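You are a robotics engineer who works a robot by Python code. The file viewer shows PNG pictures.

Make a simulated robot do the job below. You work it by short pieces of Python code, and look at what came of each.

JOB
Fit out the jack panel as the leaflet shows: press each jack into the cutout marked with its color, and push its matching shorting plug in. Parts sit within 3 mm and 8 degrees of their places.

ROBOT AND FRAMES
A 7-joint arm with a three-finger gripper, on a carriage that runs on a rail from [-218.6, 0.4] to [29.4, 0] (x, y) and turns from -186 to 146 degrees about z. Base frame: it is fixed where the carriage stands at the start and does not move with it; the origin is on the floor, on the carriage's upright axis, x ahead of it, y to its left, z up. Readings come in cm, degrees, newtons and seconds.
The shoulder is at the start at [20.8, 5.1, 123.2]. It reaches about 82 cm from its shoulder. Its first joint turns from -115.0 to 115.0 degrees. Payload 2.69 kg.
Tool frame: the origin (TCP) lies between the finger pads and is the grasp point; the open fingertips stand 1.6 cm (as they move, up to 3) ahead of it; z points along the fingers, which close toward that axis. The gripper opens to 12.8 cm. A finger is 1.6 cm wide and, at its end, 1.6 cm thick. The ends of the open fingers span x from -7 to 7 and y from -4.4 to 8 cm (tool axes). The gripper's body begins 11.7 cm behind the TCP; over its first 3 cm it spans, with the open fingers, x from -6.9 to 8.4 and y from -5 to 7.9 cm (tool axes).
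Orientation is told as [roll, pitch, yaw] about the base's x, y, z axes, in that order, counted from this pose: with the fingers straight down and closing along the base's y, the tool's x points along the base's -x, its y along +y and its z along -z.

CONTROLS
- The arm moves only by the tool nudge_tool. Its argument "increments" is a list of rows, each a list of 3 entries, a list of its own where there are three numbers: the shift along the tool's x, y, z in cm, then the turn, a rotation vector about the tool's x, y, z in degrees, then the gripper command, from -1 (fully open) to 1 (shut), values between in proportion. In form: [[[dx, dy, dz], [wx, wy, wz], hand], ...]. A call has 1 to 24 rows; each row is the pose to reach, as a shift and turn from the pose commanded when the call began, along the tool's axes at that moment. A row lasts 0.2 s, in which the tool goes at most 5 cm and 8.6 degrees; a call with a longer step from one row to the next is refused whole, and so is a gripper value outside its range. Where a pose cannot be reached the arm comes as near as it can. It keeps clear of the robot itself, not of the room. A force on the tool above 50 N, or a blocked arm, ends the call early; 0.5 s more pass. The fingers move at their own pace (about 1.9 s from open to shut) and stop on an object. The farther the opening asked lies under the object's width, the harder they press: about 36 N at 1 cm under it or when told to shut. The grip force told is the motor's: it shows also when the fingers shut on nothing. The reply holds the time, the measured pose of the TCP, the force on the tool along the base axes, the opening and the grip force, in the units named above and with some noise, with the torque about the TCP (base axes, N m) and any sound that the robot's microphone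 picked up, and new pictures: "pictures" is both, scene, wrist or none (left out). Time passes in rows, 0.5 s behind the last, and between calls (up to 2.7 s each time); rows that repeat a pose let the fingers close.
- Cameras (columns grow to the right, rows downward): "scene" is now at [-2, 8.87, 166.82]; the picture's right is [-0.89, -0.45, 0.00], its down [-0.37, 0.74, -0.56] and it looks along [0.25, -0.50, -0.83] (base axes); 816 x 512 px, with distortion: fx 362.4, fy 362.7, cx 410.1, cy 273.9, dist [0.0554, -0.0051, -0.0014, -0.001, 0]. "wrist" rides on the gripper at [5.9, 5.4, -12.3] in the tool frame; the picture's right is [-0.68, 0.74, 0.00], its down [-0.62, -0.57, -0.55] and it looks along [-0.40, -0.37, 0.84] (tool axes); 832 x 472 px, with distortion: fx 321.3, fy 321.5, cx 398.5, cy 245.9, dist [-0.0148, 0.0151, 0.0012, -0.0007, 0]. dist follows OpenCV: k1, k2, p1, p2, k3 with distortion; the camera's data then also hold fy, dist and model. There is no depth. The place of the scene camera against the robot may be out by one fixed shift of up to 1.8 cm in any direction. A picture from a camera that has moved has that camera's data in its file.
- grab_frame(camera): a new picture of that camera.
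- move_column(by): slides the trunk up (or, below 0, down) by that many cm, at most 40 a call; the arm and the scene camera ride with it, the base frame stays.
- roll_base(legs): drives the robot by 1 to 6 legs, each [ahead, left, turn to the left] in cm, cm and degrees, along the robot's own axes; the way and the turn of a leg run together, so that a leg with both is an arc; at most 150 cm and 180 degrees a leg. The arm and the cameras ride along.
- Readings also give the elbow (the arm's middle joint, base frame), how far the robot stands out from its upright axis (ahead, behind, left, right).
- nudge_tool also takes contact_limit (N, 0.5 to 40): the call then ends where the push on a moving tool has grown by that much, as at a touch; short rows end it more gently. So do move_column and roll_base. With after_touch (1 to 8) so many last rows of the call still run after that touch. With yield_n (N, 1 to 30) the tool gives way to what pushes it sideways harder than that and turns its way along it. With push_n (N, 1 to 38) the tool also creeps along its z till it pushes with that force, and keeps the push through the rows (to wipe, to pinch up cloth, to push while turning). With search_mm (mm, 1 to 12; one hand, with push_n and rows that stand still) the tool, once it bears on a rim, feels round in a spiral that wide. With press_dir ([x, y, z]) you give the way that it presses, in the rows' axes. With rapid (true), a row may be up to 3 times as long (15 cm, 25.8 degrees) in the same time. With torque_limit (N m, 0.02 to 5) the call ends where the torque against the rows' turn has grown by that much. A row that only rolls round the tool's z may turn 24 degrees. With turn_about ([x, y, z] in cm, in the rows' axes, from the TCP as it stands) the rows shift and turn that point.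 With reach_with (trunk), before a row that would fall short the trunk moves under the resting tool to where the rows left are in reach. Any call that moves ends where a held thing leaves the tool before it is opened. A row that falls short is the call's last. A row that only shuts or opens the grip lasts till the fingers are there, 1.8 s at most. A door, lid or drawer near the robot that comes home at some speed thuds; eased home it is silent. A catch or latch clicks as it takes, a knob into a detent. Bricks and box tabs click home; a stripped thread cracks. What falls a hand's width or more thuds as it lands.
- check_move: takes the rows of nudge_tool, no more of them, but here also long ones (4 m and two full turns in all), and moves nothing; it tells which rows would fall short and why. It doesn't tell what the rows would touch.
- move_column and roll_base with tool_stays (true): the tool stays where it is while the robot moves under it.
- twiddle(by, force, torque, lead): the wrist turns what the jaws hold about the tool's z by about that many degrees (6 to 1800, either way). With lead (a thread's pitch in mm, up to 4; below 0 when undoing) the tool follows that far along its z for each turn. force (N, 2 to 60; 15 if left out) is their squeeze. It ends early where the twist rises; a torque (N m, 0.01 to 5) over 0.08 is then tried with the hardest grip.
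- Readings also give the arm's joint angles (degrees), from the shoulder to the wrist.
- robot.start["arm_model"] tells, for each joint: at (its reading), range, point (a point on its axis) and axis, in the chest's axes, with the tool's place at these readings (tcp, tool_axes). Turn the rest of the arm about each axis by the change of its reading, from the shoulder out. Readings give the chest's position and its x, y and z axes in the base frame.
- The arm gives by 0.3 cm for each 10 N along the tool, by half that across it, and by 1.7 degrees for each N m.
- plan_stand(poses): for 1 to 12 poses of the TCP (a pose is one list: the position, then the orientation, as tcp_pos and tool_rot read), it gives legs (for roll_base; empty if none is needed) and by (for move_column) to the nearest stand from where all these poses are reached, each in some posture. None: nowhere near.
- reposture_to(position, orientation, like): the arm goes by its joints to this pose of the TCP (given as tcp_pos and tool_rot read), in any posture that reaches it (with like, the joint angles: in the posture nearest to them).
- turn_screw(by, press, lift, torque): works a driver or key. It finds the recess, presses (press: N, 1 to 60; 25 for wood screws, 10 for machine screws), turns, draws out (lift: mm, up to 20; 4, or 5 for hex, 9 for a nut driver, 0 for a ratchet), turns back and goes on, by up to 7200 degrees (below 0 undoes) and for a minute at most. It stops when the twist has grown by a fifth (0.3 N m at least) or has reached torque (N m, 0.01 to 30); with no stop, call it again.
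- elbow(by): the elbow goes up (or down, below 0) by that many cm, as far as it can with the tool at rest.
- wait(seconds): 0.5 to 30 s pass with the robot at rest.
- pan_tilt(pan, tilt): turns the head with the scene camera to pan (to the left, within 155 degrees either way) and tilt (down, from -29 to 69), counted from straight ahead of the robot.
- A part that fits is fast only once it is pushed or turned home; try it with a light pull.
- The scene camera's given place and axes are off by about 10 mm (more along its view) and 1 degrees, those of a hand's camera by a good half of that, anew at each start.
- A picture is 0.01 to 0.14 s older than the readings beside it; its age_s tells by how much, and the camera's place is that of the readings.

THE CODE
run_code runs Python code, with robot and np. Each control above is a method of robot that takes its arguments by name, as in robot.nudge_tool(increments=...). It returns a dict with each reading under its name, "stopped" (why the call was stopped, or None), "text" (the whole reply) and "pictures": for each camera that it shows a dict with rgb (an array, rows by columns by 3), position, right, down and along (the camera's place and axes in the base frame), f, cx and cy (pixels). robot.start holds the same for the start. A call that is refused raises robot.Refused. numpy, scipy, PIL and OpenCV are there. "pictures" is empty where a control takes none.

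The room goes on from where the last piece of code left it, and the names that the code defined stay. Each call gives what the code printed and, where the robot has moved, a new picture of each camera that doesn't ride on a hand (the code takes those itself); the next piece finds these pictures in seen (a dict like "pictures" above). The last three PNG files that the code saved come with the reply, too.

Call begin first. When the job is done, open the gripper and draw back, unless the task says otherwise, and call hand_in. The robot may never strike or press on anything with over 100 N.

Request:
begin()

```text
The code runs in /workdir/runs/start0.
t: 0.0
tcp_pos: [58.19, 6.37, 114.68]
tool_rot: [0.1, 0.0, 0.0]
ft_force: [-0.1, -0.2, -0.5]
ft_torque: [-0.03, 0.0, 0.04]
grip_width: 12.8
grip_force: 0.1
joint angles: [-19.0, 17.0, 24.1, 92.6, -20.9, 74.6, -18.9]
elbow: [35.69, 5.51, 149.82]
trunk travel left (down, up): [-86.9, 12.1]
robot x, y, heading: [-0.08, 0.18, -0.1]
stands out: [66.2, 239.6, 22.7, 21.8]
chest position: [-0.0, -0.06, 125.21]
chest axes: [[1.0, 0.0, 0.0], [0.0, 1.0, 0.0], [0.0, 0.0, 1.0]]
head pan, tilt: [-63.5, 56.0]
at 0 s; pictures: scene
```

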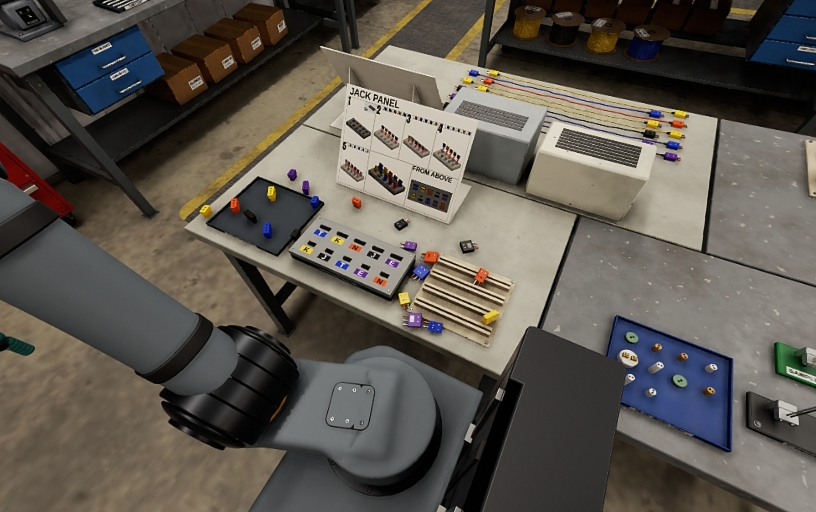

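```python
import json, os
from PIL import Image
s=robot.start
for k,v in s.items():
    if k!='pictures': print(k, ':', v)
for k,v in s['pictures'].items():
    print(k,{a:b for a,b in v.items() if a!='rgb'})
im=Image.fromarray(s['pictures']['scene']['rgb'])
im.crop((170,40,560,380)).resize((1560,1360),Image.LANCZOS).save('a.png')
print(os.getcwd())
```

```text
stopped : None
text : t: 0.0
tcp_pos: [58.19, 6.37, 114.68]
tool_rot: [0.1, 0.0, 0.0]
ft_force: [-0.1, -0.2, -0.5]
ft_torque: [-0.03, 0.0, 0.04]
grip_width: 12.8
grip_force: 0.1
joint angles: [-19.0, 17.0, 24.1, 92.6, -20.9, 74.6, -18.9]
elbow: [35.69, 5.51, 149.82]
trunk travel left (down, up): [-86.9, 12.1]
robot x, y, heading: [-0.08, 0.18, -0.1]
stands out: [66.2, 239.6, 22.7, 21.8]
chest position: [-0.0, -0.06, 125.21]
chest axes: [[1.0, 0.0, 0.0], [0.0, 1.0, 0.0], [0.0, 0.0, 1.0]]
head pan, tilt: [-63.5, 56.0]
t : 0.0
tcp_pos : [58.19, 6.37, 114.68]
tool_rot : [0.1, 0.0, 0.0]
ft_force : [-0.1, -0.2, -0.5]
ft_torque : [-0.03, 0.0, 0.04]
grip_width : 12.8
grip_force : 0.1
joint angles : [-19.0, 17.0, 24.1, 92.6, -20.9, 74.6, -18.9]
elbow : [35.69, 5.51, 149.82]
trunk travel left (down, up) : [-86.9, 12.1]
robot x, y, heading : [-0.08, 0.18, -0.1]
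stands out : [66.2, 239.6, 22.7, 21.8]
chest position : [-0.0, -0.06, 125.21]
chest axes : [[1.0, 0.0, 0.0], [0.0, 1.0, 0.0], [0.0, 0.0, 1.0]]
head pan, tilt : [-63.5, 56.0]
arm_model : {'at': [-18.95, 16.99, 24.07, 92.61, -20.86, 74.62, -18.9], 'range': [[-112.0, 112.0], [-135.0, 135.0], [-18.0, 155.0], [2.0, 147.0], [-164.0, 164.0], [-164.0, 164.0], [-172.0, 172.0]], 'point': [[6.0, 0.0, -10.0], [20.85, 5.1, -2.0], [20.85, 5.1, 0.0], [35.76, 5.61, 24.79], [44.0, 5.89, 24.58], [58.15, 6.38, 17.46], [58.15, 6.38, 10.46]], 'axis': [[0.0, 0.0, -1.0], [0.0, 0.0, -1.0], [-0.0343, 0.9994, 0.0], [-0.0343, 0.9994, 0.0], [0.893, 0.0307, -0.449], [0.2805, 0.8193, -0.5001], [0.0, 0.0001, -1.0]], 'slides': [False, False, False, False, False, False, False], 'tcp': [58.15, 6.38, -10.54], 'tool_axes': [[-1.0, 0.0, 0.0], [0.0, 1.0, 0.0001], [0.0, 0.0001, -1.0]]}
scene {'position': array([ -2.  ,   8.87, 166.82]), 'right': array([-0.8947, -0.4466,  0.    ]), 'down': array([-0.3703,  0.7419, -0.5589]), 'along': array([ 0.2496, -0.5001, -0.8292]), 'f': 362.4, 'cx': 410.1, 'cy': 273.9, 'fy': 362.7, 'dist': array([ 0.0554, -0.0051, -0.0014, -0.001 ,  0.    ]), 'model': 'radial', 'age_s': 0.026}
wrist {'position': array([ 52.3 ,  11.82, 126.98]), 'right': array([ 6.767e-01,  7.363e-01, -1.000e-04]), 'down': array([ 0.6157, -0.5658,  0.5484]), 'along': array([ 0.4038, -0.3712, -0.8361]), 'f': 321.3, 'cx': 398.5, 'cy': 245.9, 'fy': 321.5, 'dist': array([-0.0148,  0.0151,  0.0012, -0.0007,  0.    ]), 'model': 'radial', 'age_s': 0.033}
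/workdir/runs/start0
at 0 s; pictures: a.png
```

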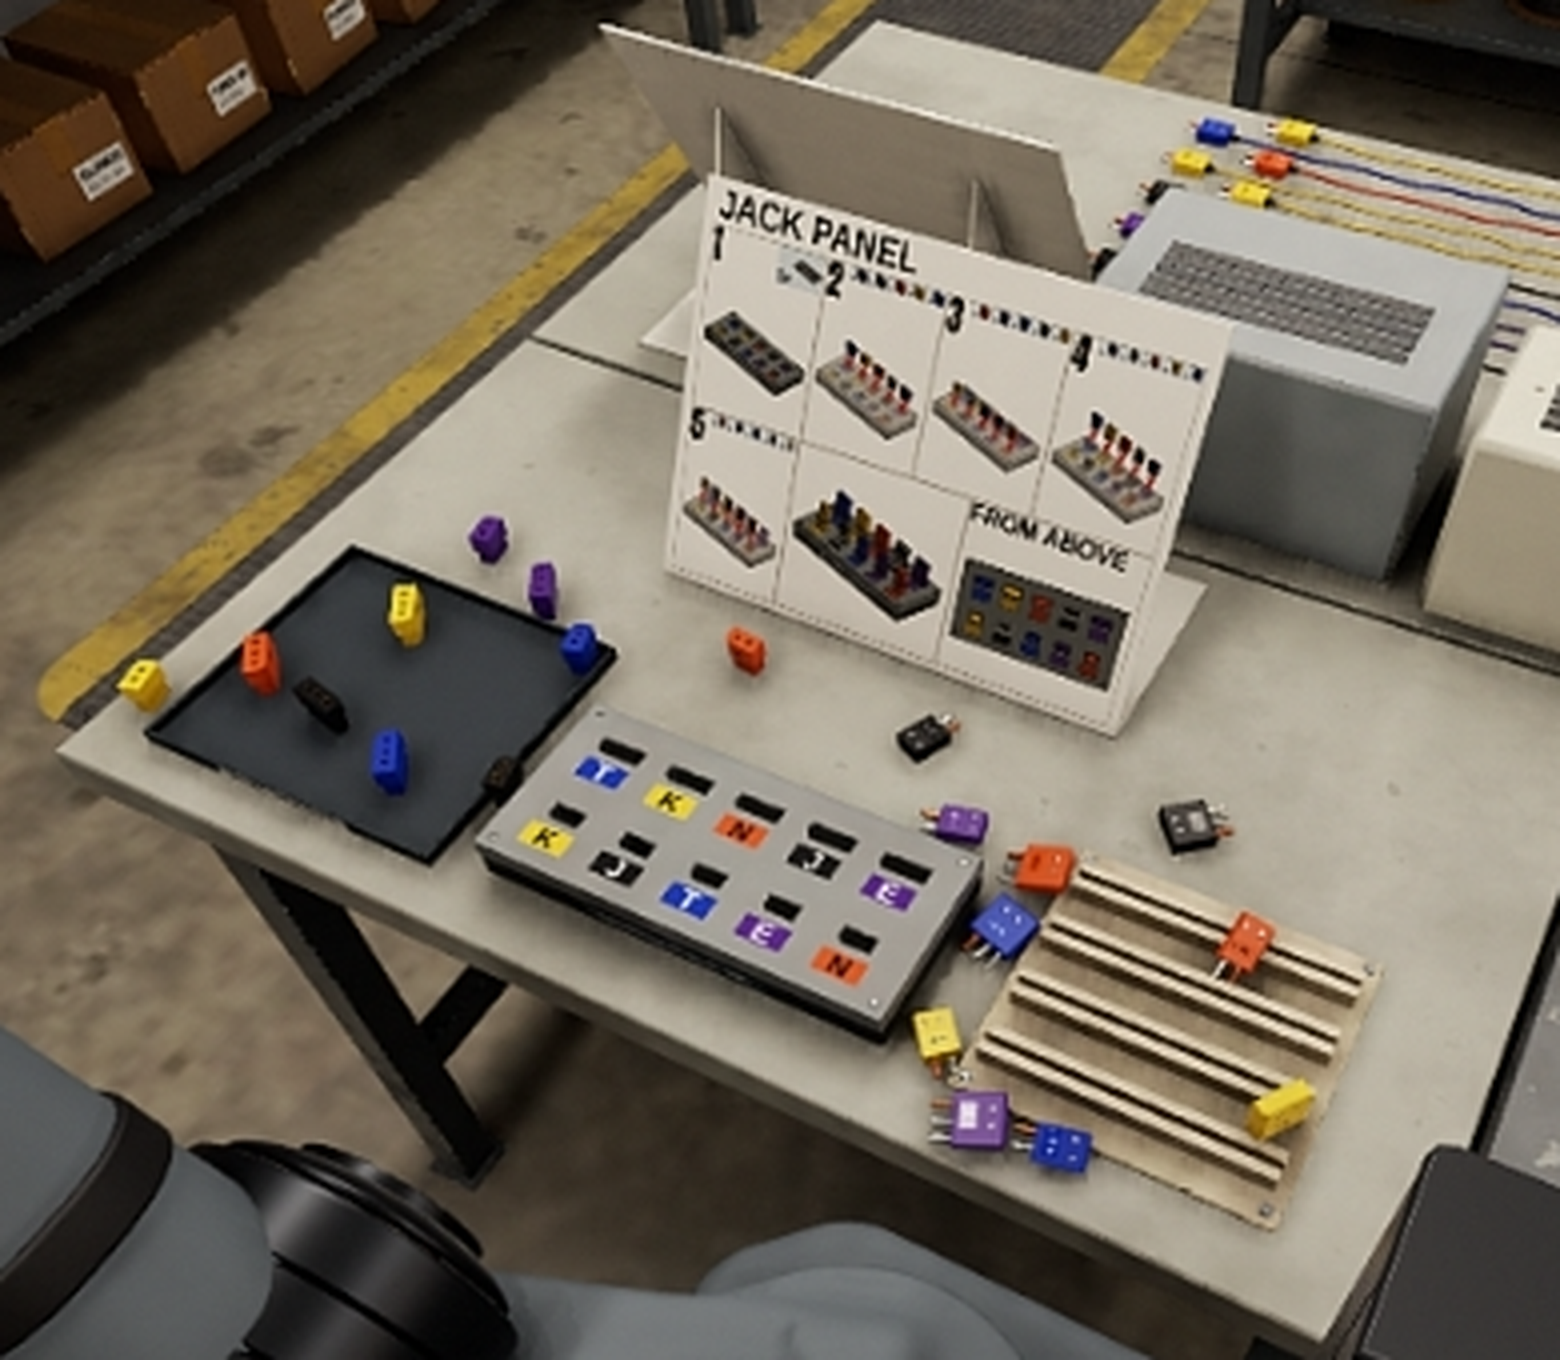

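```python
import time, cv2
from scipy.spatial.transform import Rotation as Rot
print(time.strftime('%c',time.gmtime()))
R0=np.diag([-1.,1,-1])
def rpy2R(r): return Rot.from_euler('xyz',r,degrees=True).as_matrix()@R0
def R2rpy(R): return Rot.from_matrix(R@R0).as_euler('xyz',degrees=True)
def save(p,name,crop=None,sc=1):
    im=Image.fromarray(p['rgb'] if isinstance(p,dict) else p)
    if crop: im=im.crop(crop)
    if sc!=1: im=im.resize((int(im.width*sc),int(im.height*sc)),Image.LANCZOS)
    im.save(name)
r=robot.grab_frame(camera='wrist'); print(r.keys()); print(r['text'])
save(r['pictures']['wrist'],'a.png',sc=1.5)
r=robot.nudge_tool(increments=[[[0,0,0],[0,0,0],0.6]]*2,pictures='wrist'); print(r['text'])
save(r['pictures']['wrist'],'b.png',sc=1.5)
r=robot.nudge_tool(increments=[[[0,0,0],[0,0,0],1]]*2,pictures='wrist'); print(r['text'])
save(r['pictures']['wrist'],'c.png',sc=1.5)
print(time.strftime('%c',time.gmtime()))
```

```text
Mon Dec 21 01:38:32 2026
dict_keys(['stopped', 'text', 'taken', 'pictures'])
taken
t: 1.8
tcp_pos: [58.18, 6.41, 114.69]
tool_rot: [0.1, 0.0, 0.0]
ft_force: [0.1, 0.2, 0.5]
mean force: [0.08, 0.09, 0.12]
ft_torque: [-0.03, -0.01, 0.02]
grip_width: 2.58
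grip_force: 0.0
joint angles: [-19.0, 17.0, 24.1, 92.6, -20.8, 74.6, -18.9]
elbow: [35.69, 5.51, 149.82]
joints allow a turn about the tool's z of: [210.0, -160.0]
trunk travel left (down, up): [-86.9, 12.1]
robot x, y, heading: [-0.08, 0.18, -0.1]
stands out: [65.1, 239.6, 22.7, 21.9]
chest position: [-0.0, -0.06, 125.21]
chest axes: [[1.0, 0.0, 0.0], [0.0, 1.0, 0.0], [0.0, 0.0, 1.0]]
head pan, tilt: [-63.5, 56.0]
t: 2.8
tcp_pos: [58.18, 6.41, 114.69]
tool_rot: [0.1, 0.0, 0.0]
ft_force: [-0.2, 0.0, -0.1]
mean force: [-0.07, 0.08, 0.29]
ft_torque: [-0.05, 0.04, -0.01]
grip_width: 0.25
grip_force: 36.0
joint angles: [-19.0, 17.0, 24.1, 92.6, -20.8, 74.6, -18.9]
elbow: [35.69, 5.51, 149.82]
joints allow a turn about the tool's z of: [210.0, -160.0]
trunk travel left (down, up): [-86.9, 12.1]
robot x, y, heading: [-0.08, 0.18, -0.1]
stands out: [65.1, 239.6, 22.7, 21.9]
chest position: [-0.0, -0.06, 125.21]
chest axes: [[1.0, 0.0, 0.0], [0.0, 1.0, 0.0], [0.0, 0.0, 1.0]]
head pan, tilt: [-63.5, 56.0]
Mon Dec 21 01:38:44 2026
at 3 s; pictures: scene, a.png, b.png, c.png
```

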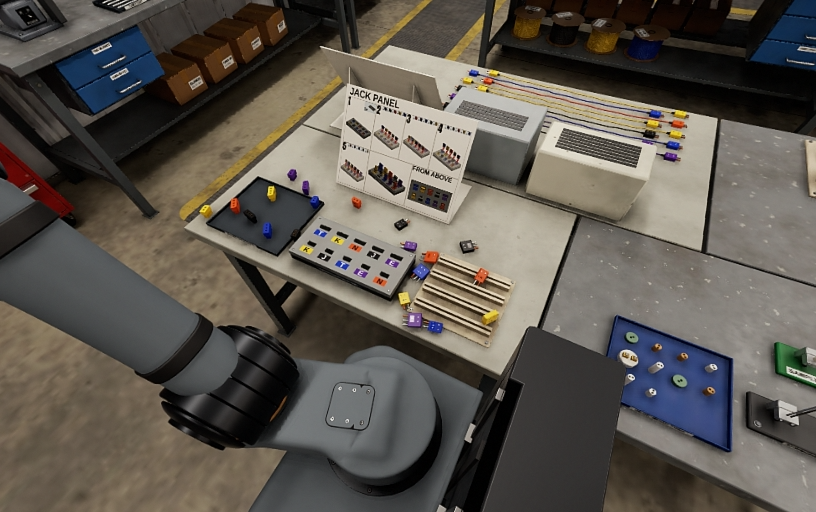

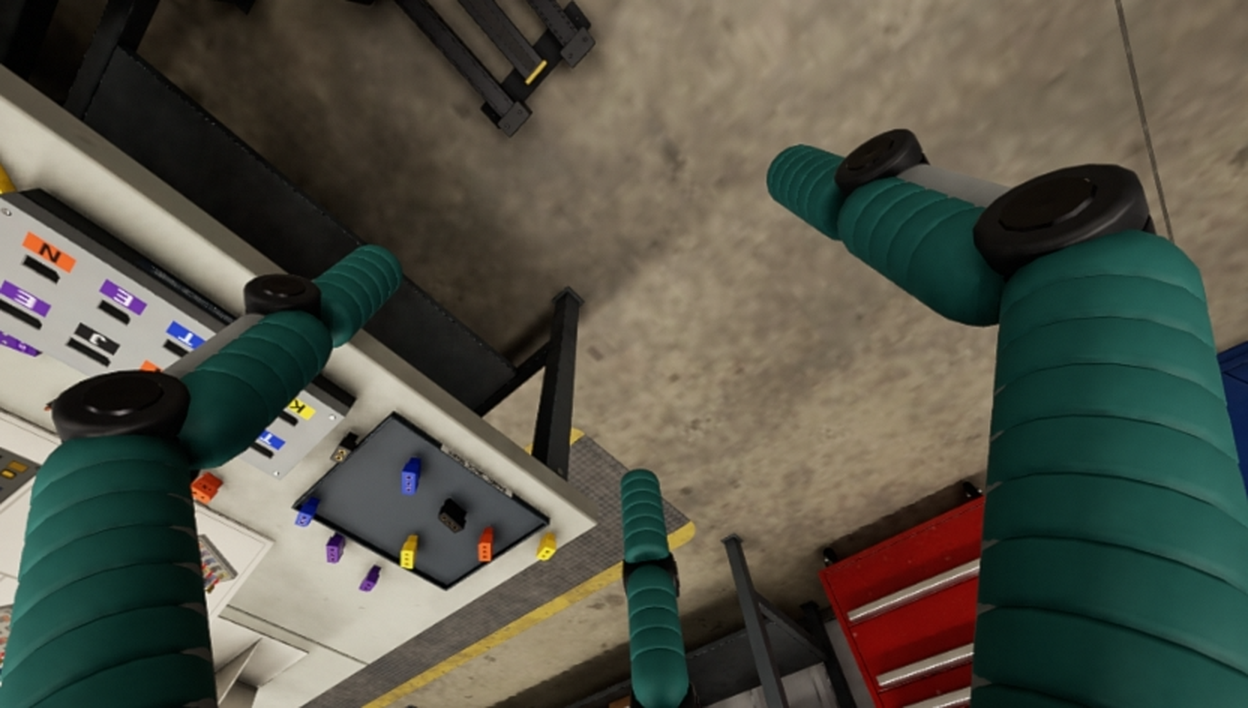

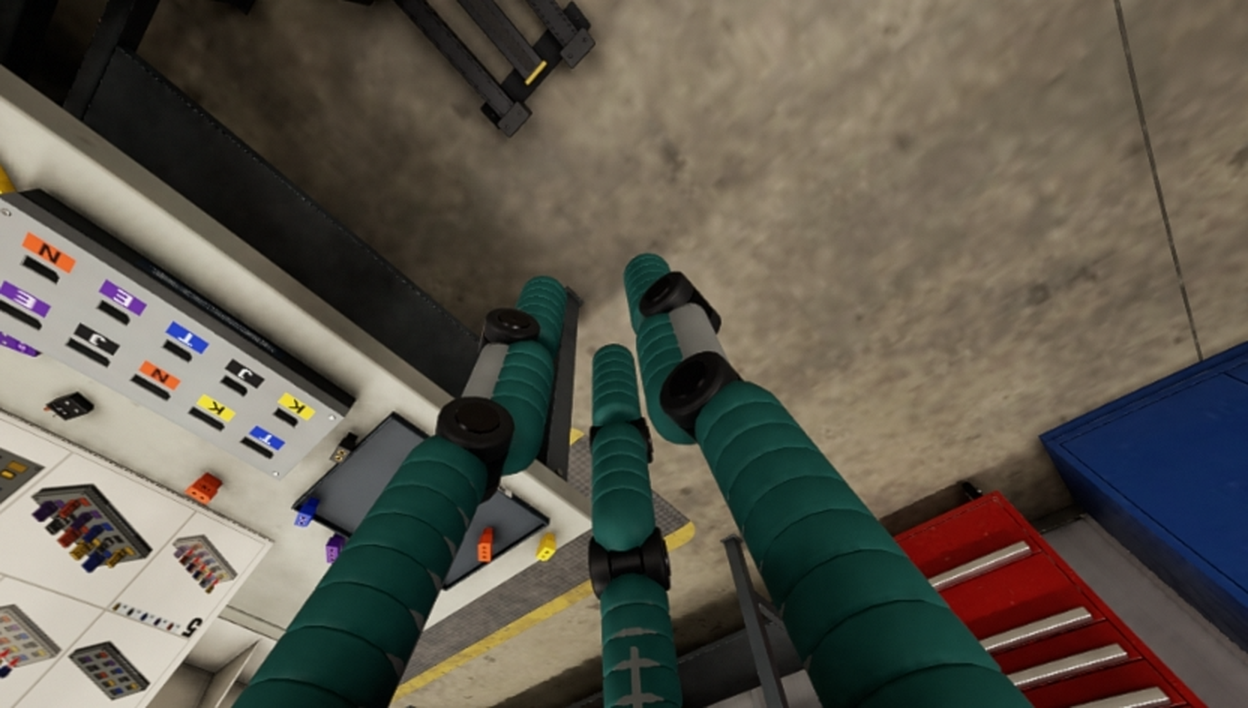

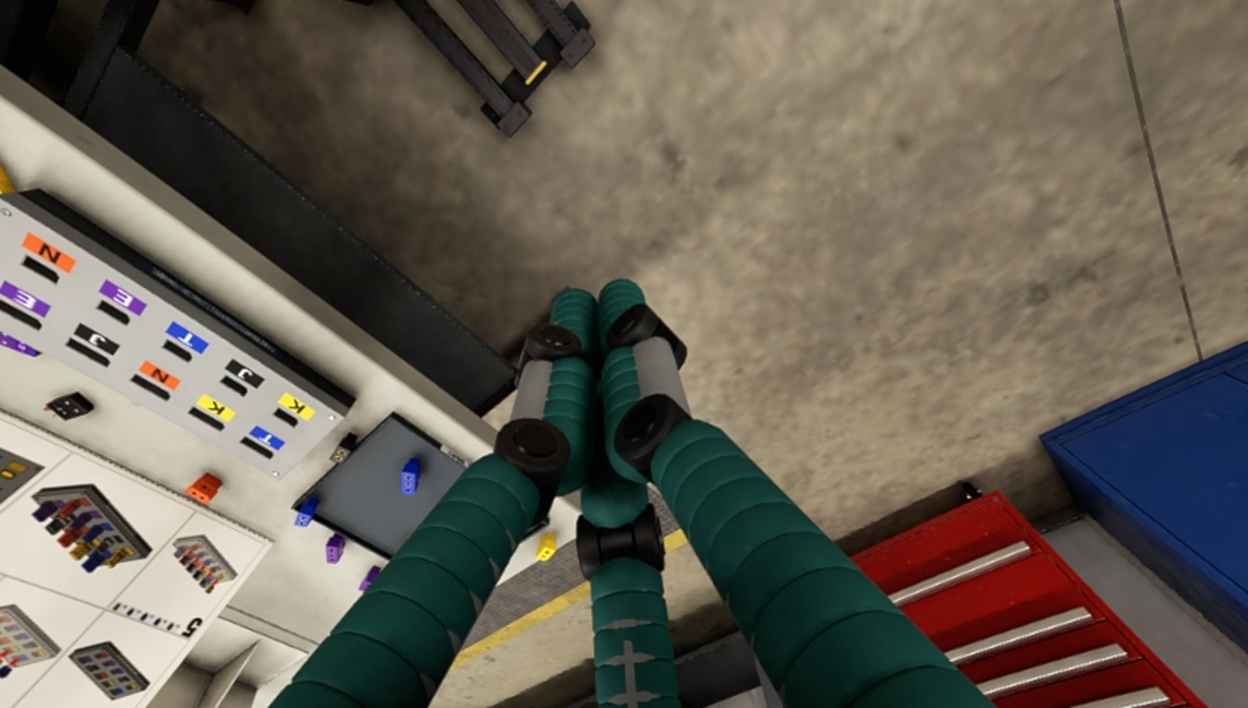

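```python
lib=r'''
import numpy as np, cv2, time, pickle
from PIL import Image, ImageDraw
from scipy.spatial.transform import Rotation as Rot
from scipy.optimize import least_squares
np.set_printoptions(precision=3,suppress=True,linewidth=150)
R0=np.diag([-1.,1,-1])
def rpy2R(r): return Rot.from_euler('xyz',r,degrees=True).as_matrix()@R0
def R2rpy(R): return Rot.from_matrix(R@R0).as_euler('xyz',degrees=True)
def rv(v): return Rot.from_rotvec(np.array(v,float),degrees=True).as_matrix()
def Rz(a): return rv([0,0,a])
def Rx(a): return rv([a,0,0])
def Ry(a): return rv([0,a,0])
def save(p,name,crop=None,sc=1):
    im=Image.fromarray(p['rgb'] if isinstance(p,dict) else p)
    if crop: im=im.crop(crop)
    if sc!=1: im=im.resize((int(im.width*sc),int(im.height*sc)),Image.LANCZOS)
    im.save(name)
def camK(p): return np.array([[p['f'],0,p['cx']],[0,p['fy'],p['cy']],[0,0,1.]])
def camR(p):
    M=np.array([p['right'],p['down'],p['along']]).T
    u,s,vt=np.linalg.svd(M); return u@vt
def proj(p,X):
    X=np.atleast_2d(np.array(X,float)); c=(X-p['position'])@camR(p)
    x=c[:,0]/c[:,2]; y=c[:,1]/c[:,2]; k1,k2,p1,p2,k3=p['dist']; r2=x*x+y*y
    d=1+k1*r2+k2*r2**2+k3*r2**3
    xd=x*d+2*p1*x*y+p2*(r2+2*x*x); yd=y*d+p1*(r2+2*y*y)+2*p2*x*y
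    return np.stack([p['f']*xd+p['cx'],p['fy']*yd+p['cy']],1)
def ray(p,uv):
    uv=np.array(uv,float).reshape(-1,1,2)
    n=cv2.undistortPoints(uv,camK(p),np.array(p['dist'])).reshape(-1,2)
    d=np.c_[n,np.ones(len(n))]@camR(p).T
    return d/np.linalg.norm(d,axis=1)[:,None]
def onz(p,uv,z):
    d=ray(p,uv); t=(z-p['position'][2])/d[:,2]
    return p['position']+d*t[:,None]
def tri(obs):
    A=np.zeros((3,3)); b=np.zeros(3)
    for p,uv in obs:
        d=ray(p,uv)[0]; M=np.eye(3)-np.outer(d,d); A+=M; b+=M@p['position']
    X=np.linalg.solve(A,b)
    return X,[float(np.linalg.norm(proj(p,X)[0]-uv)) for p,uv in obs]
'''
open('lib1.py','w').write(lib); exec(lib)
S0=robot.start['pictures']['scene']; W0=r['pictures']['wrist']
def sc(u,v): return (170+u/4-0.375,40+v/4-0.375)
for a,b in [(sc(493,835),(332/1.5,417/1.5)),(sc(601,713),(276/1.5,473/1.5)),(sc(874,1001),(7/1.5,211/1.5)),(sc(58,751),(597/1.5,523/1.5)),(sc(355,548),(447/1.5,588/1.5))]:
    print(tri([(S0,a),(W0,b)]))
```

```text
(array([ 57.296, -34.176,  83.706]), [0.35831850504734186, 0.5985472443607028])
(array([ 57.33 , -47.705,  83.444]), [0.40258616920945434, 0.6552491424633101])
(array([ 26.07 , -34.122,  83.568]), [0.20773945710413497, 0.4256356955417837])
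(array([ 96.022, -28.488,  78.549]), [0.5598206799531967, 0.7314914131230709])
(array([ 89.824, -56.664,  79.849]), [0.9583083917005303, 1.2791284230250963])
at 3 s; pictures: none, as the robot has not moved
```

```python
lib=r'''
ST={}
def upd(r):
    ST['r']=r
    if 'tcp_pos' in r:
        ST['p']=np.array(r['tcp_pos']); ST['R']=rpy2R(r['tool_rot'])
    return r
def brief(r):
    s=f"t={r['t']} p={r['tcp_pos']} rot={r['tool_rot']} F={r.get('mean force',r['ft_force'])} T={r['ft_torque']} w={r['grip_width']} gf={r['grip_force']} stop={r['stopped']}"
    known=('t:','tcp_pos','tool_rot','ft_force','mean force','ft_torque','grip_width','grip_force','joint angles','elbow:','joints allow','trunk travel','robot x','stands out','chest ','head pan')
    ex=[l for l in r['text'].split('\n') if not l.startswith(known)]
    return s+(' | '+' | '.join(ex) if ex else '')
def w2g(w): return float(np.clip(1-w/6.4,-1,1))
def mkrows(p,R,g,step=3.0,astep=6.0,p0=None,R0_=None,nmin=1):
    p0=ST['p'] if p0 is None else p0; Rs=ST['R'] if R0_ is None else R0_
    d=Rs.T@(np.array(p,float)-p0); w=Rot.from_matrix(Rs.T@R).as_rotvec(degrees=True)
    n=max(nmin,int(np.ceil(max(np.linalg.norm(d)/step,np.linalg.norm(w)/astep))))
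    return [[(d*i/n).tolist(),(w*i/n).tolist(),g] for i in range(1,n+1)]
def goto(p=None,R=None,g=None,step=3.0,astep=6.0,hold=0,pic=None,v=True,**kw):
    p=ST['p'].copy() if p is None else np.array(p,float); R=ST['R'] if R is None else R
    if g is not None: ST['g']=g
    for it in range(8):
        rows=mkrows(p,R,ST['g'],step,astep)
        last=len(rows)+hold<=24
        rows=rows+[rows[-1]]*hold if last else rows[:min(24,len(rows)-1)]
        a=dict(kw)
        if pic and last: a['pictures']=pic
        r=upd(robot.nudge_tool(increments=rows,**a))
        if last or r['stopped']: break
    if v: print(brief(r))
    return r
def chk(p,R):
    r=robot.check_move(increments=mkrows(p,R,ST['g'],20,30)); return r['text']
def grip(g,n=2,v=True):
    ST['g']=g; r=upd(robot.nudge_tool(increments=[[[0,0,0],[0,0,0],g]]*n))
    if v: print(brief(r))
    return r
PICS=globals().get('PICS',[])
def snap(n=1):
    ps=[robot.grab_frame(camera='wrist')['pictures']['wrist'] for i in range(n)]
    p=dict(ps[0])
    if n>1:
        p['rgb']=np.round(np.mean([q['rgb'] for q in ps],0)).astype(np.uint8)
        for k in ('position','right','down','along'): p[k]=np.mean([q[k] for q in ps],0)
    p['tp']=ST['p'].copy(); p['tR']=ST['R'].copy(); p['w']=ST['r']['grip_width']; p['id']=len(PICS)
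    PICS.append(p); return p
'''
open('lib2.py','w').write(lib); exec(lib)
upd(r); ST['g']=1
print(chk([45,-38,112],rpy2R([0,0,-47])))
goto([45,-38,112],rpy2R([0,0,-47]),g=1,hold=2)
print(ST['r']['text'])
p=snap(); save(p,'a.png',sc=1.8)
print({a:b for a,b in p.items() if a!='rgb'})
```

```text
every row is in reach
t=6.8 p=[45.01, -38.11, 112.18] rot=[-0.1, -0.1, -47.1] F=[0.03, -0.44, 0.03] T=[0.04, 0.03, -0.01] w=0.25 gf=36.1 stop=None
t: 6.8
tcp_pos: [45.01, -38.11, 112.18]
tool_rot: [-0.1, -0.1, -47.1]
ft_force: [0.7, -0.6, 0.7]
mean force: [0.03, -0.44, 0.03]
ft_torque: [0.04, 0.03, -0.01]
grip_width: 0.25
grip_force: 36.1
joint angles: [20.8, 32.5, 32.0, 85.2, -20.8, 73.9, -26.7]
elbow: [31.62, -20.12, 147.61]
joints allow a turn about the tool's z of: [210.0, -150.0]
trunk travel left (down, up): [-86.9, 12.1]
robot x, y, heading: [-0.08, 0.18, -0.1]
stands out: [52.2, 239.6, 22.7, 45.2]
chest position: [-0.18, -0.02, 125.12]
chest axes: [[1.0, -0.0001, 0.0], [0.0001, 1.0, 0.0005], [0.0, -0.0005, 1.0]]
head pan, tilt: [-63.5, 56.0]
{'position': array([ 44.81, -30.14, 124.48]), 'right': array([1.   , 0.007, 0.001]), 'down': array([ 0.005, -0.835,  0.55 ]), 'along': array([ 0.004, -0.55 , -0.835]), 'f': 321.3, 'cx': 398.5, 'cy': 245.9, 'fy': 321.5, 'dist': array([-0.015,  0.015,  0.001, -0.001,  0.   ]), 'model': 'radial', 'age_s': 0.042, 'tp': array([ 45.01, -38.11, 112.18]), 'tR': array([[-0.681,  0.733, -0.   ],
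       [ 0.733,  0.681, -0.002],
       [-0.002, -0.002, -1.   ]]), 'w': 0.25, 'id': 0}
at 7 s; pictures: scene, a.png
```

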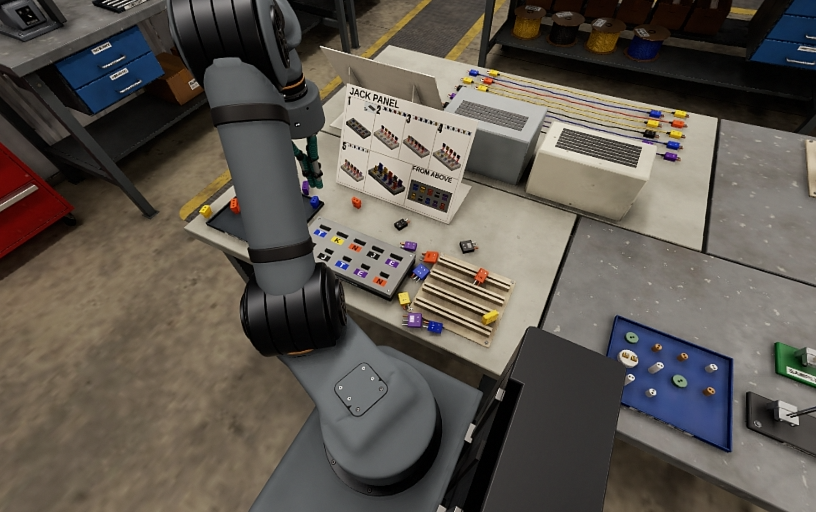

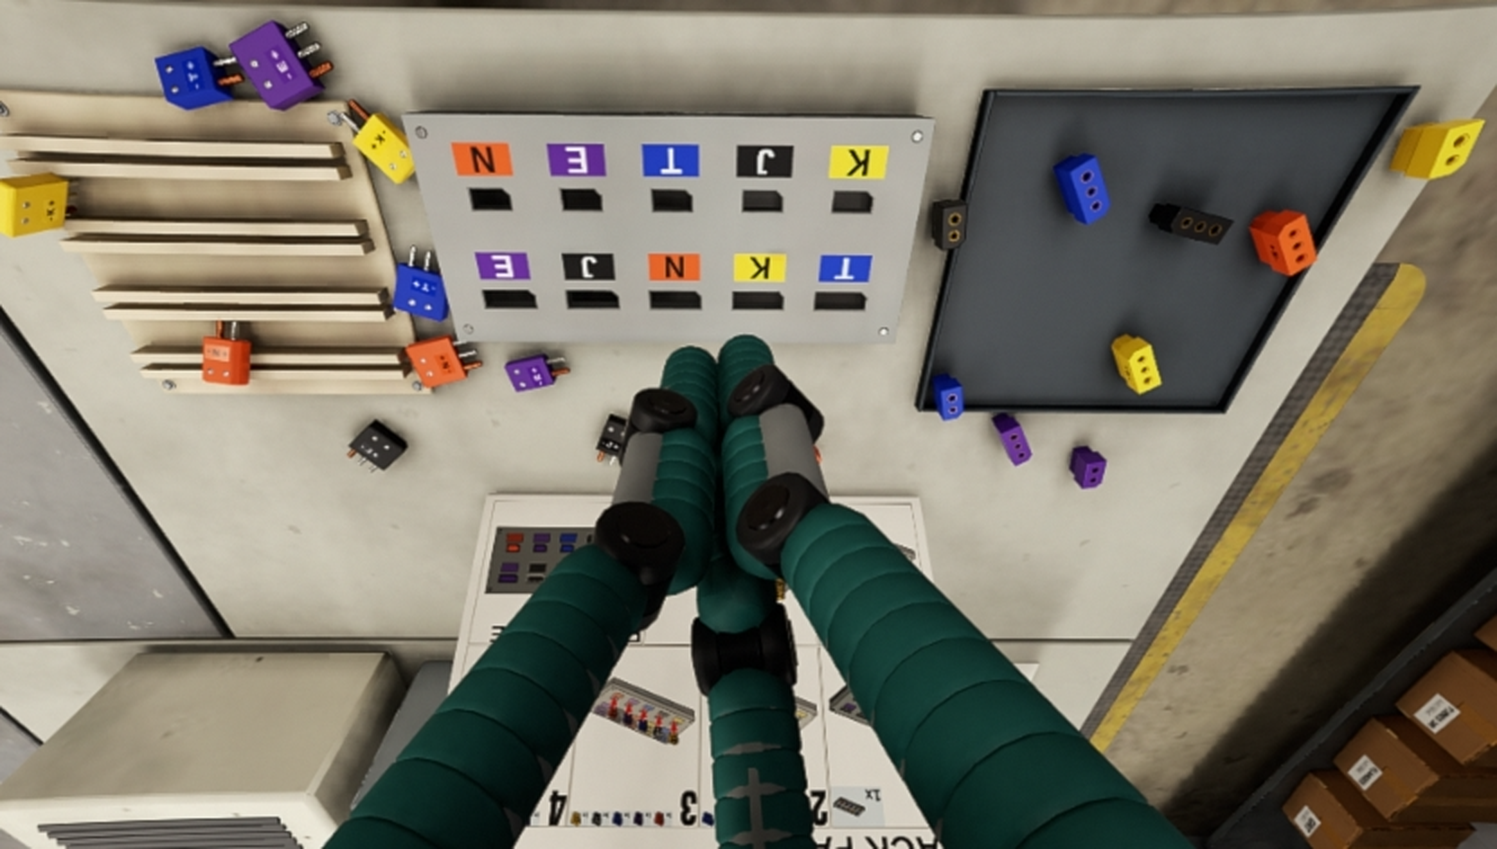

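```python
p0=PICS[0]
print(onz(p0,np.array([[489,495],[919,498]])/1.8,79.5))
print(onz(S0,[sc(665,570),sc(1115,735)],79.5))
for a,b in [(sc(493,835),(917/1.8,136/1.8)),(sc(601,713),(883/1.8,331/1.8)),(sc(874,1001),(421/1.8,132/1.8)),(sc(963,861),(468/1.8,329/1.8))]:
    print(tri([(S0,a),(p0,b)]))
d=ray(S0,[sc(710,178),sc(1235,325)])
for y in (-66,-68,-70,-72): print(y,S0['position']+d*((y-S0['position'][1])/d[:,1])[:,None])
R=Rx(-50)@rpy2R([0,0,-47]); print(R[:,2]); print(chk([43,-45,106],R))
```

```text
[[ 22.461 -66.107  79.5  ]
 [ 65.182 -66.226  79.5  ]]
[[ 64.494 -66.637  79.5  ]
 [ 22.021 -66.691  79.5  ]]
(array([ 57.265, -33.94 ,  83.799]), [0.5959391282542257, 1.66242927867285])
(array([ 57.295, -47.247,  83.509]), [1.0609965158076906, 2.4755704836419192])
(array([ 26.137, -33.996,  83.425]), [0.5444183117966203, 1.3356689436812308])
(array([ 26.033, -47.244,  83.318]), [0.5644896803112041, 1.1924415432680031])
-66 [[ 53.088 -66.    116.416]
 [ 17.896 -66.    116.784]]
-68 [[ 54.56  -68.    115.07 ]
 [ 18.428 -68.    115.448]]
-70 [[ 56.031 -70.    113.723]
 [ 18.959 -70.    114.111]]
-72 [[ 57.503 -72.    112.377]
 [ 19.491 -72.    112.774]]
[ 0.    -0.766 -0.643]
every row is in reach
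at 7 s; pictures: scene
```

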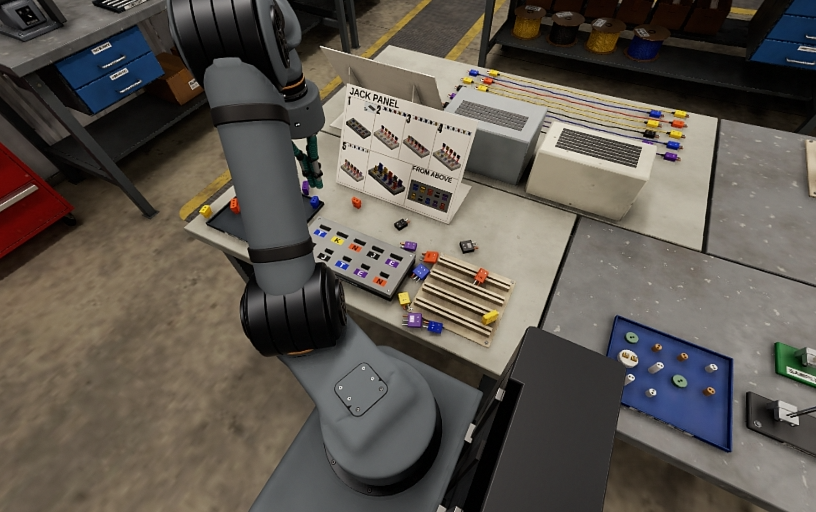

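```python
R=Rx(-42)@rpy2R([0,0,-47])
goto([43,-55,107],R,g=-1,hold=3)
p=snap(4); save(p['rgb'][::-1,::-1].copy(),'a.png',sc=2)
```

```text
t=8.8 p=[42.95, -54.9, 106.77] rot=[-31.5, -29.4, -38.5] F=[-0.19, -0.97, 0.04] T=[0.02, 0.0, -0.02] w=12.76 gf=0.0 stop=None
at 9 s; pictures: scene, a.png
```

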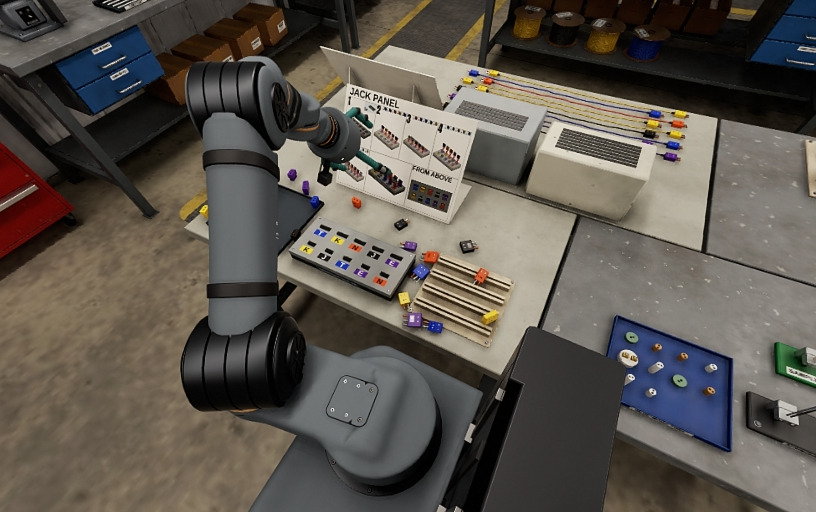

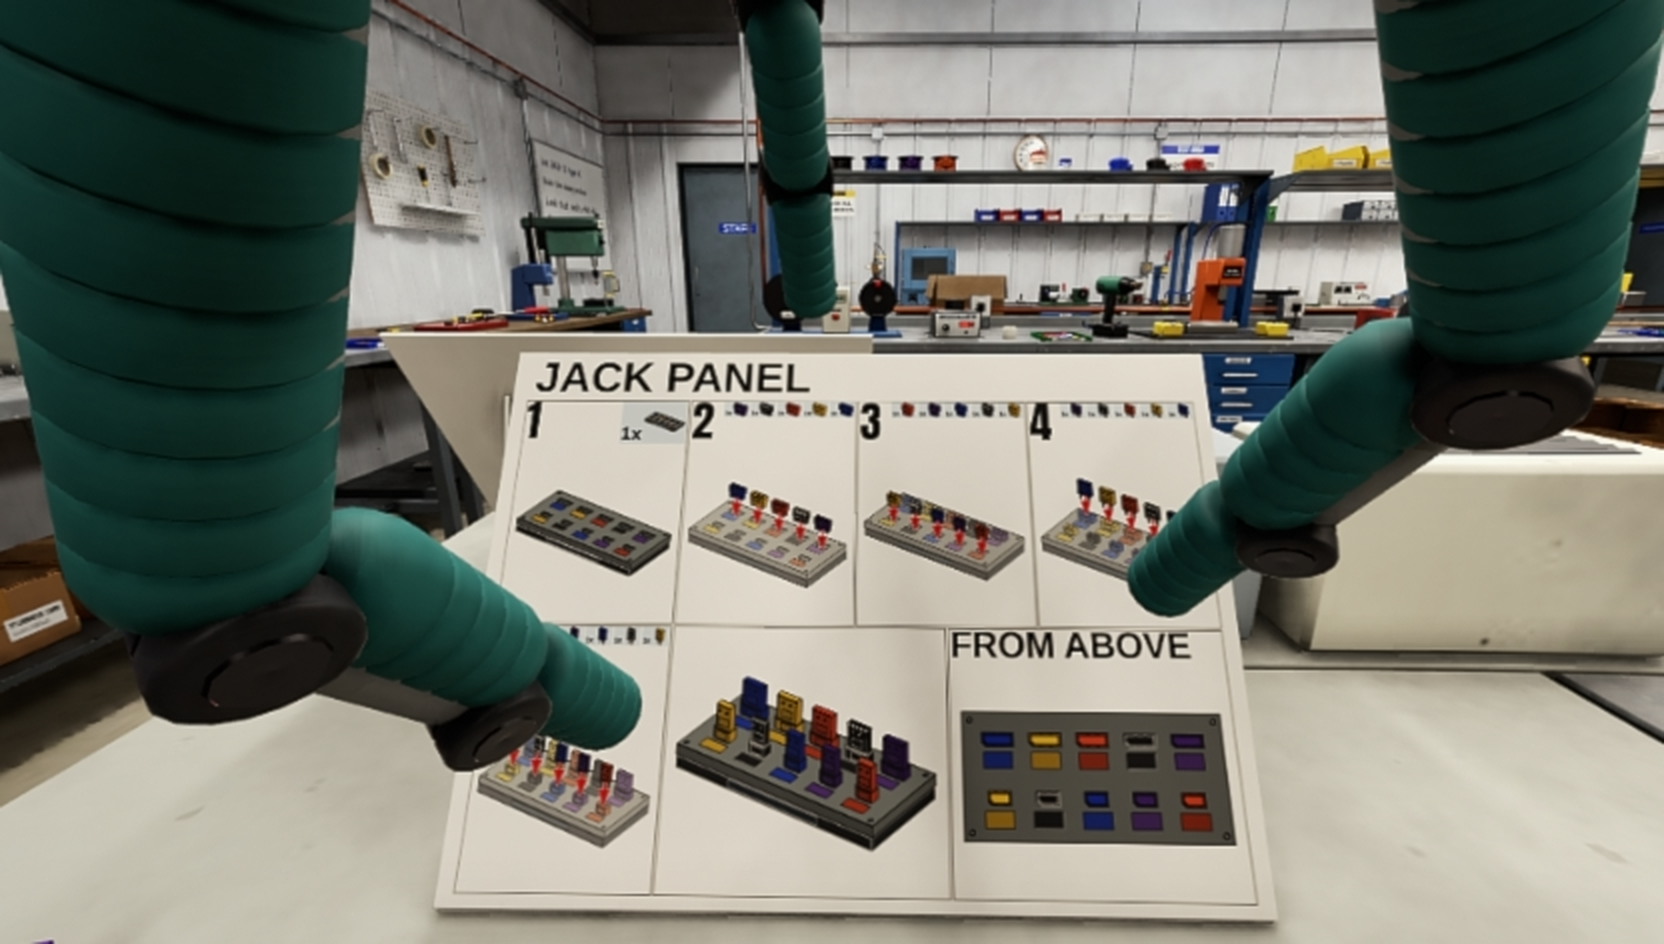

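```python
grip(1,v=False)
R=Rx(-35)@rpy2R([0,0,-47])
goto([35,-64.5,95],R,hold=3)
p=snap(4); save(p['rgb'][::-1,::-1].copy(),'a.png',crop=(130,200,760,472),sc=2.6)
goto([38,-68,108],R,hold=3)
p=snap(4); save(p['rgb'][::-1,::-1].copy(),'b.png',crop=(80,200,760,472),sc=2.4)
```

```text
t=13.1 p=[35.09, -64.4, 95.13] rot=[-25.8, -25.0, -41.0] F=[-0.09, -0.17, -0.25] T=[-0.02, -0.05, 0.01] w=0.25 gf=36.5 stop=None
t=14.7 p=[38.05, -68.1, 108.01] rot=[-25.3, -24.5, -41.3] F=[0.22, -0.15, 0.37] T=[-0.01, -0.03, 0.03] w=0.25 gf=35.9 stop=None
at 15 s; pictures: scene, a.png, b.png
```

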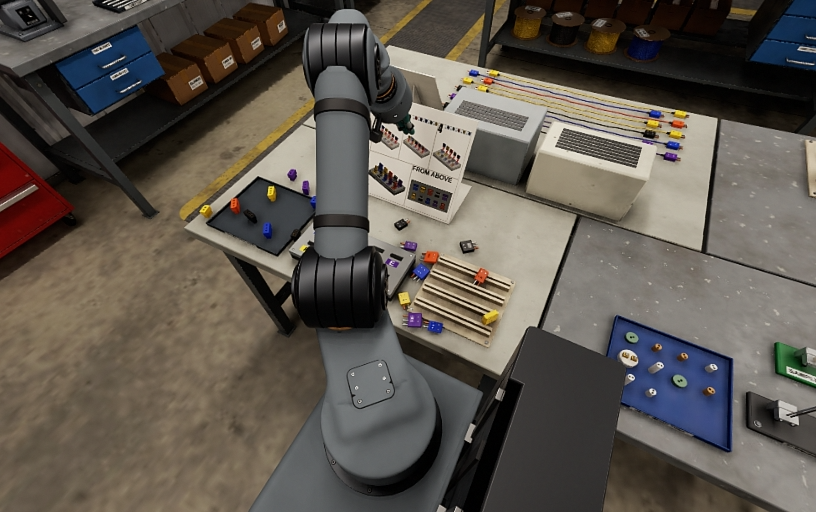

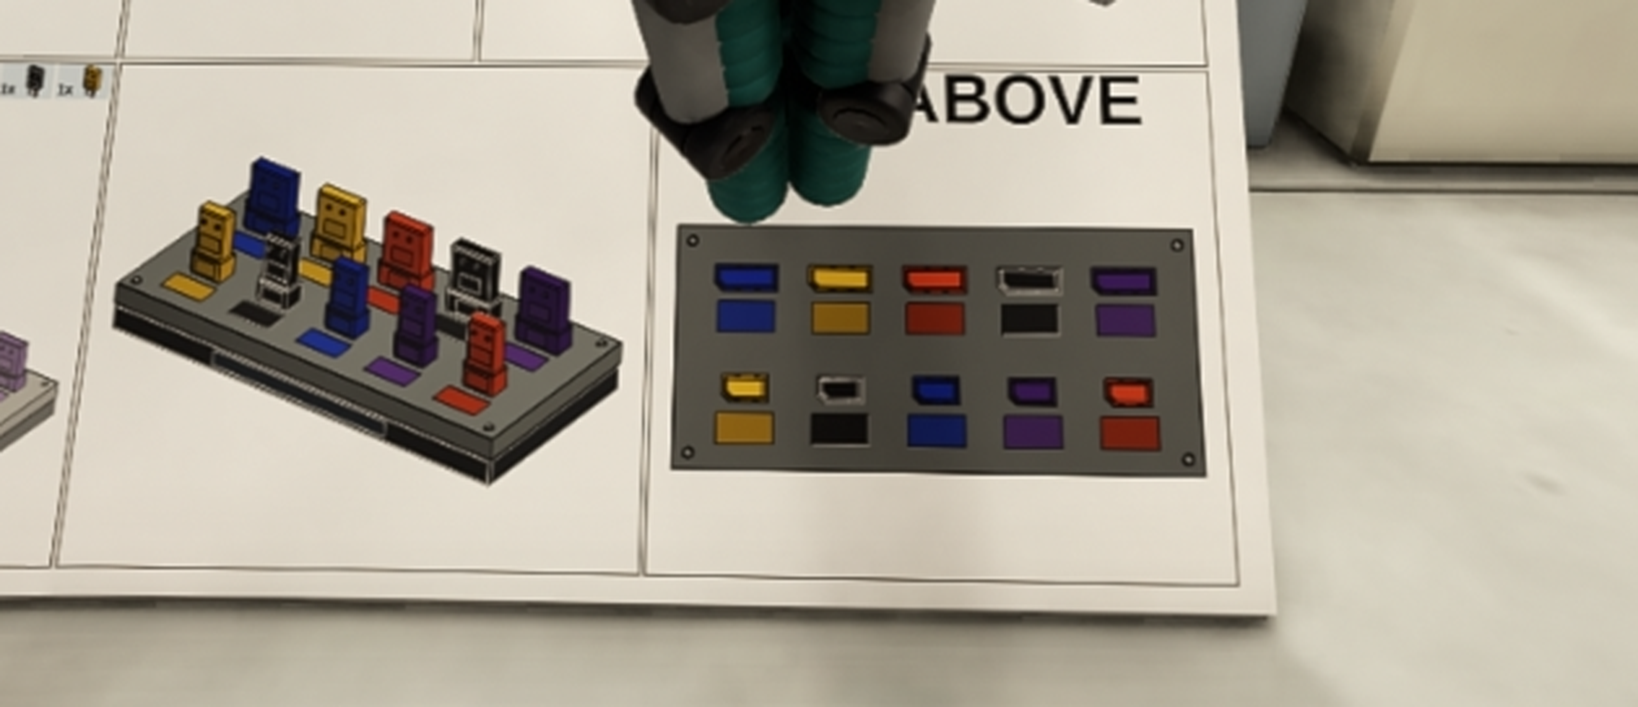

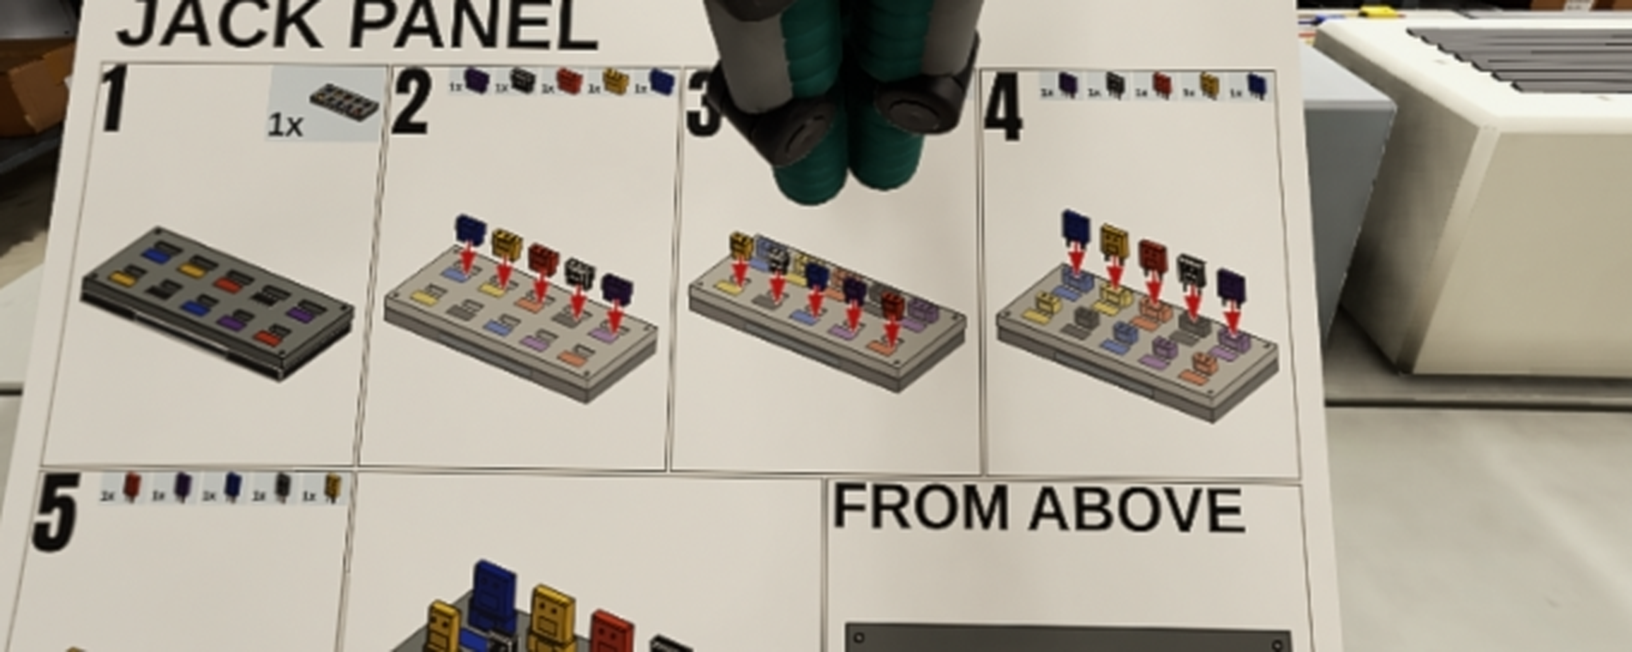

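```python
goto([42,-52,108],R,v=False)
CAL=[]
goto([42,-48,98],rpy2R([0,0,-47]),hold=4)
p=snap(3); CAL.append(p); save(p,'a.png',sc=2)
goto([70,-48,98],rpy2R([0,0,-47]),hold=4)
p=snap(3); save(p,'b.png',sc=2)
goto([17,-48,98],rpy2R([0,0,-47]),hold=4)
p=snap(3); save(p,'c.png',sc=2)
print(ST['r']['text'])
```

```text
t=18.4 p=[42.23, -48.12, 97.98] rot=[-0.5, 0.1, -47.2] F=[-0.23, 0.02, -0.1] T=[-0.02, 0.02, 0.0] w=0.25 gf=35.9 stop=None
t=20.0 p=[54.73, -47.67, 98.17] rot=[0.1, -0.1, -46.6] F=[-0.5, -0.9, -0.1] T=[-0.04, 0.0, 0.02] w=0.25 gf=36.3 stop=None | out of reach, approached as far as the arm can: row 5 (row 5: the arm is stretched; short by 1.5 cm and 0.0 degrees)
t=23.7 p=[17.13, -48.13, 97.95] rot=[-0.2, -0.1, -47.3] F=[-0.53, 0.1, -0.39] T=[0.02, 0.01, -0.01] w=0.25 gf=35.4 stop=None
t: 23.7
tcp_pos: [17.13, -48.13, 97.95]
tool_rot: [-0.2, -0.1, -47.3]
ft_force: [-0.7, 0.0, 0.6]
mean force: [-0.53, 0.1, -0.39]
ft_torque: [0.02, 0.01, -0.01]
grip_width: 0.25
grip_force: 35.4
joint angles: [40.7, 50.4, 42.5, 103.9, -10.1, 38.7, -53.8]
elbow: [17.22, -32.56, 143.5]
joints allow a turn about the tool's z of: [230.0, -130.0]
trunk travel left (down, up): [-86.1, 12.9]
robot x, y, heading: [-0.08, 0.18, -0.1]
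stands out: [50.5, 239.6, 22.7, 55.2]
chest position: [0.05, -0.08, 124.65]
chest axes: [[1.0, 0.0, 0.0], [0.0, 1.0, 0.0], [0.0, 0.0, 1.0]]
head pan, tilt: [-63.5, 56.0]
at 24 s; pictures: scene, a.png, b.png, c.png
```

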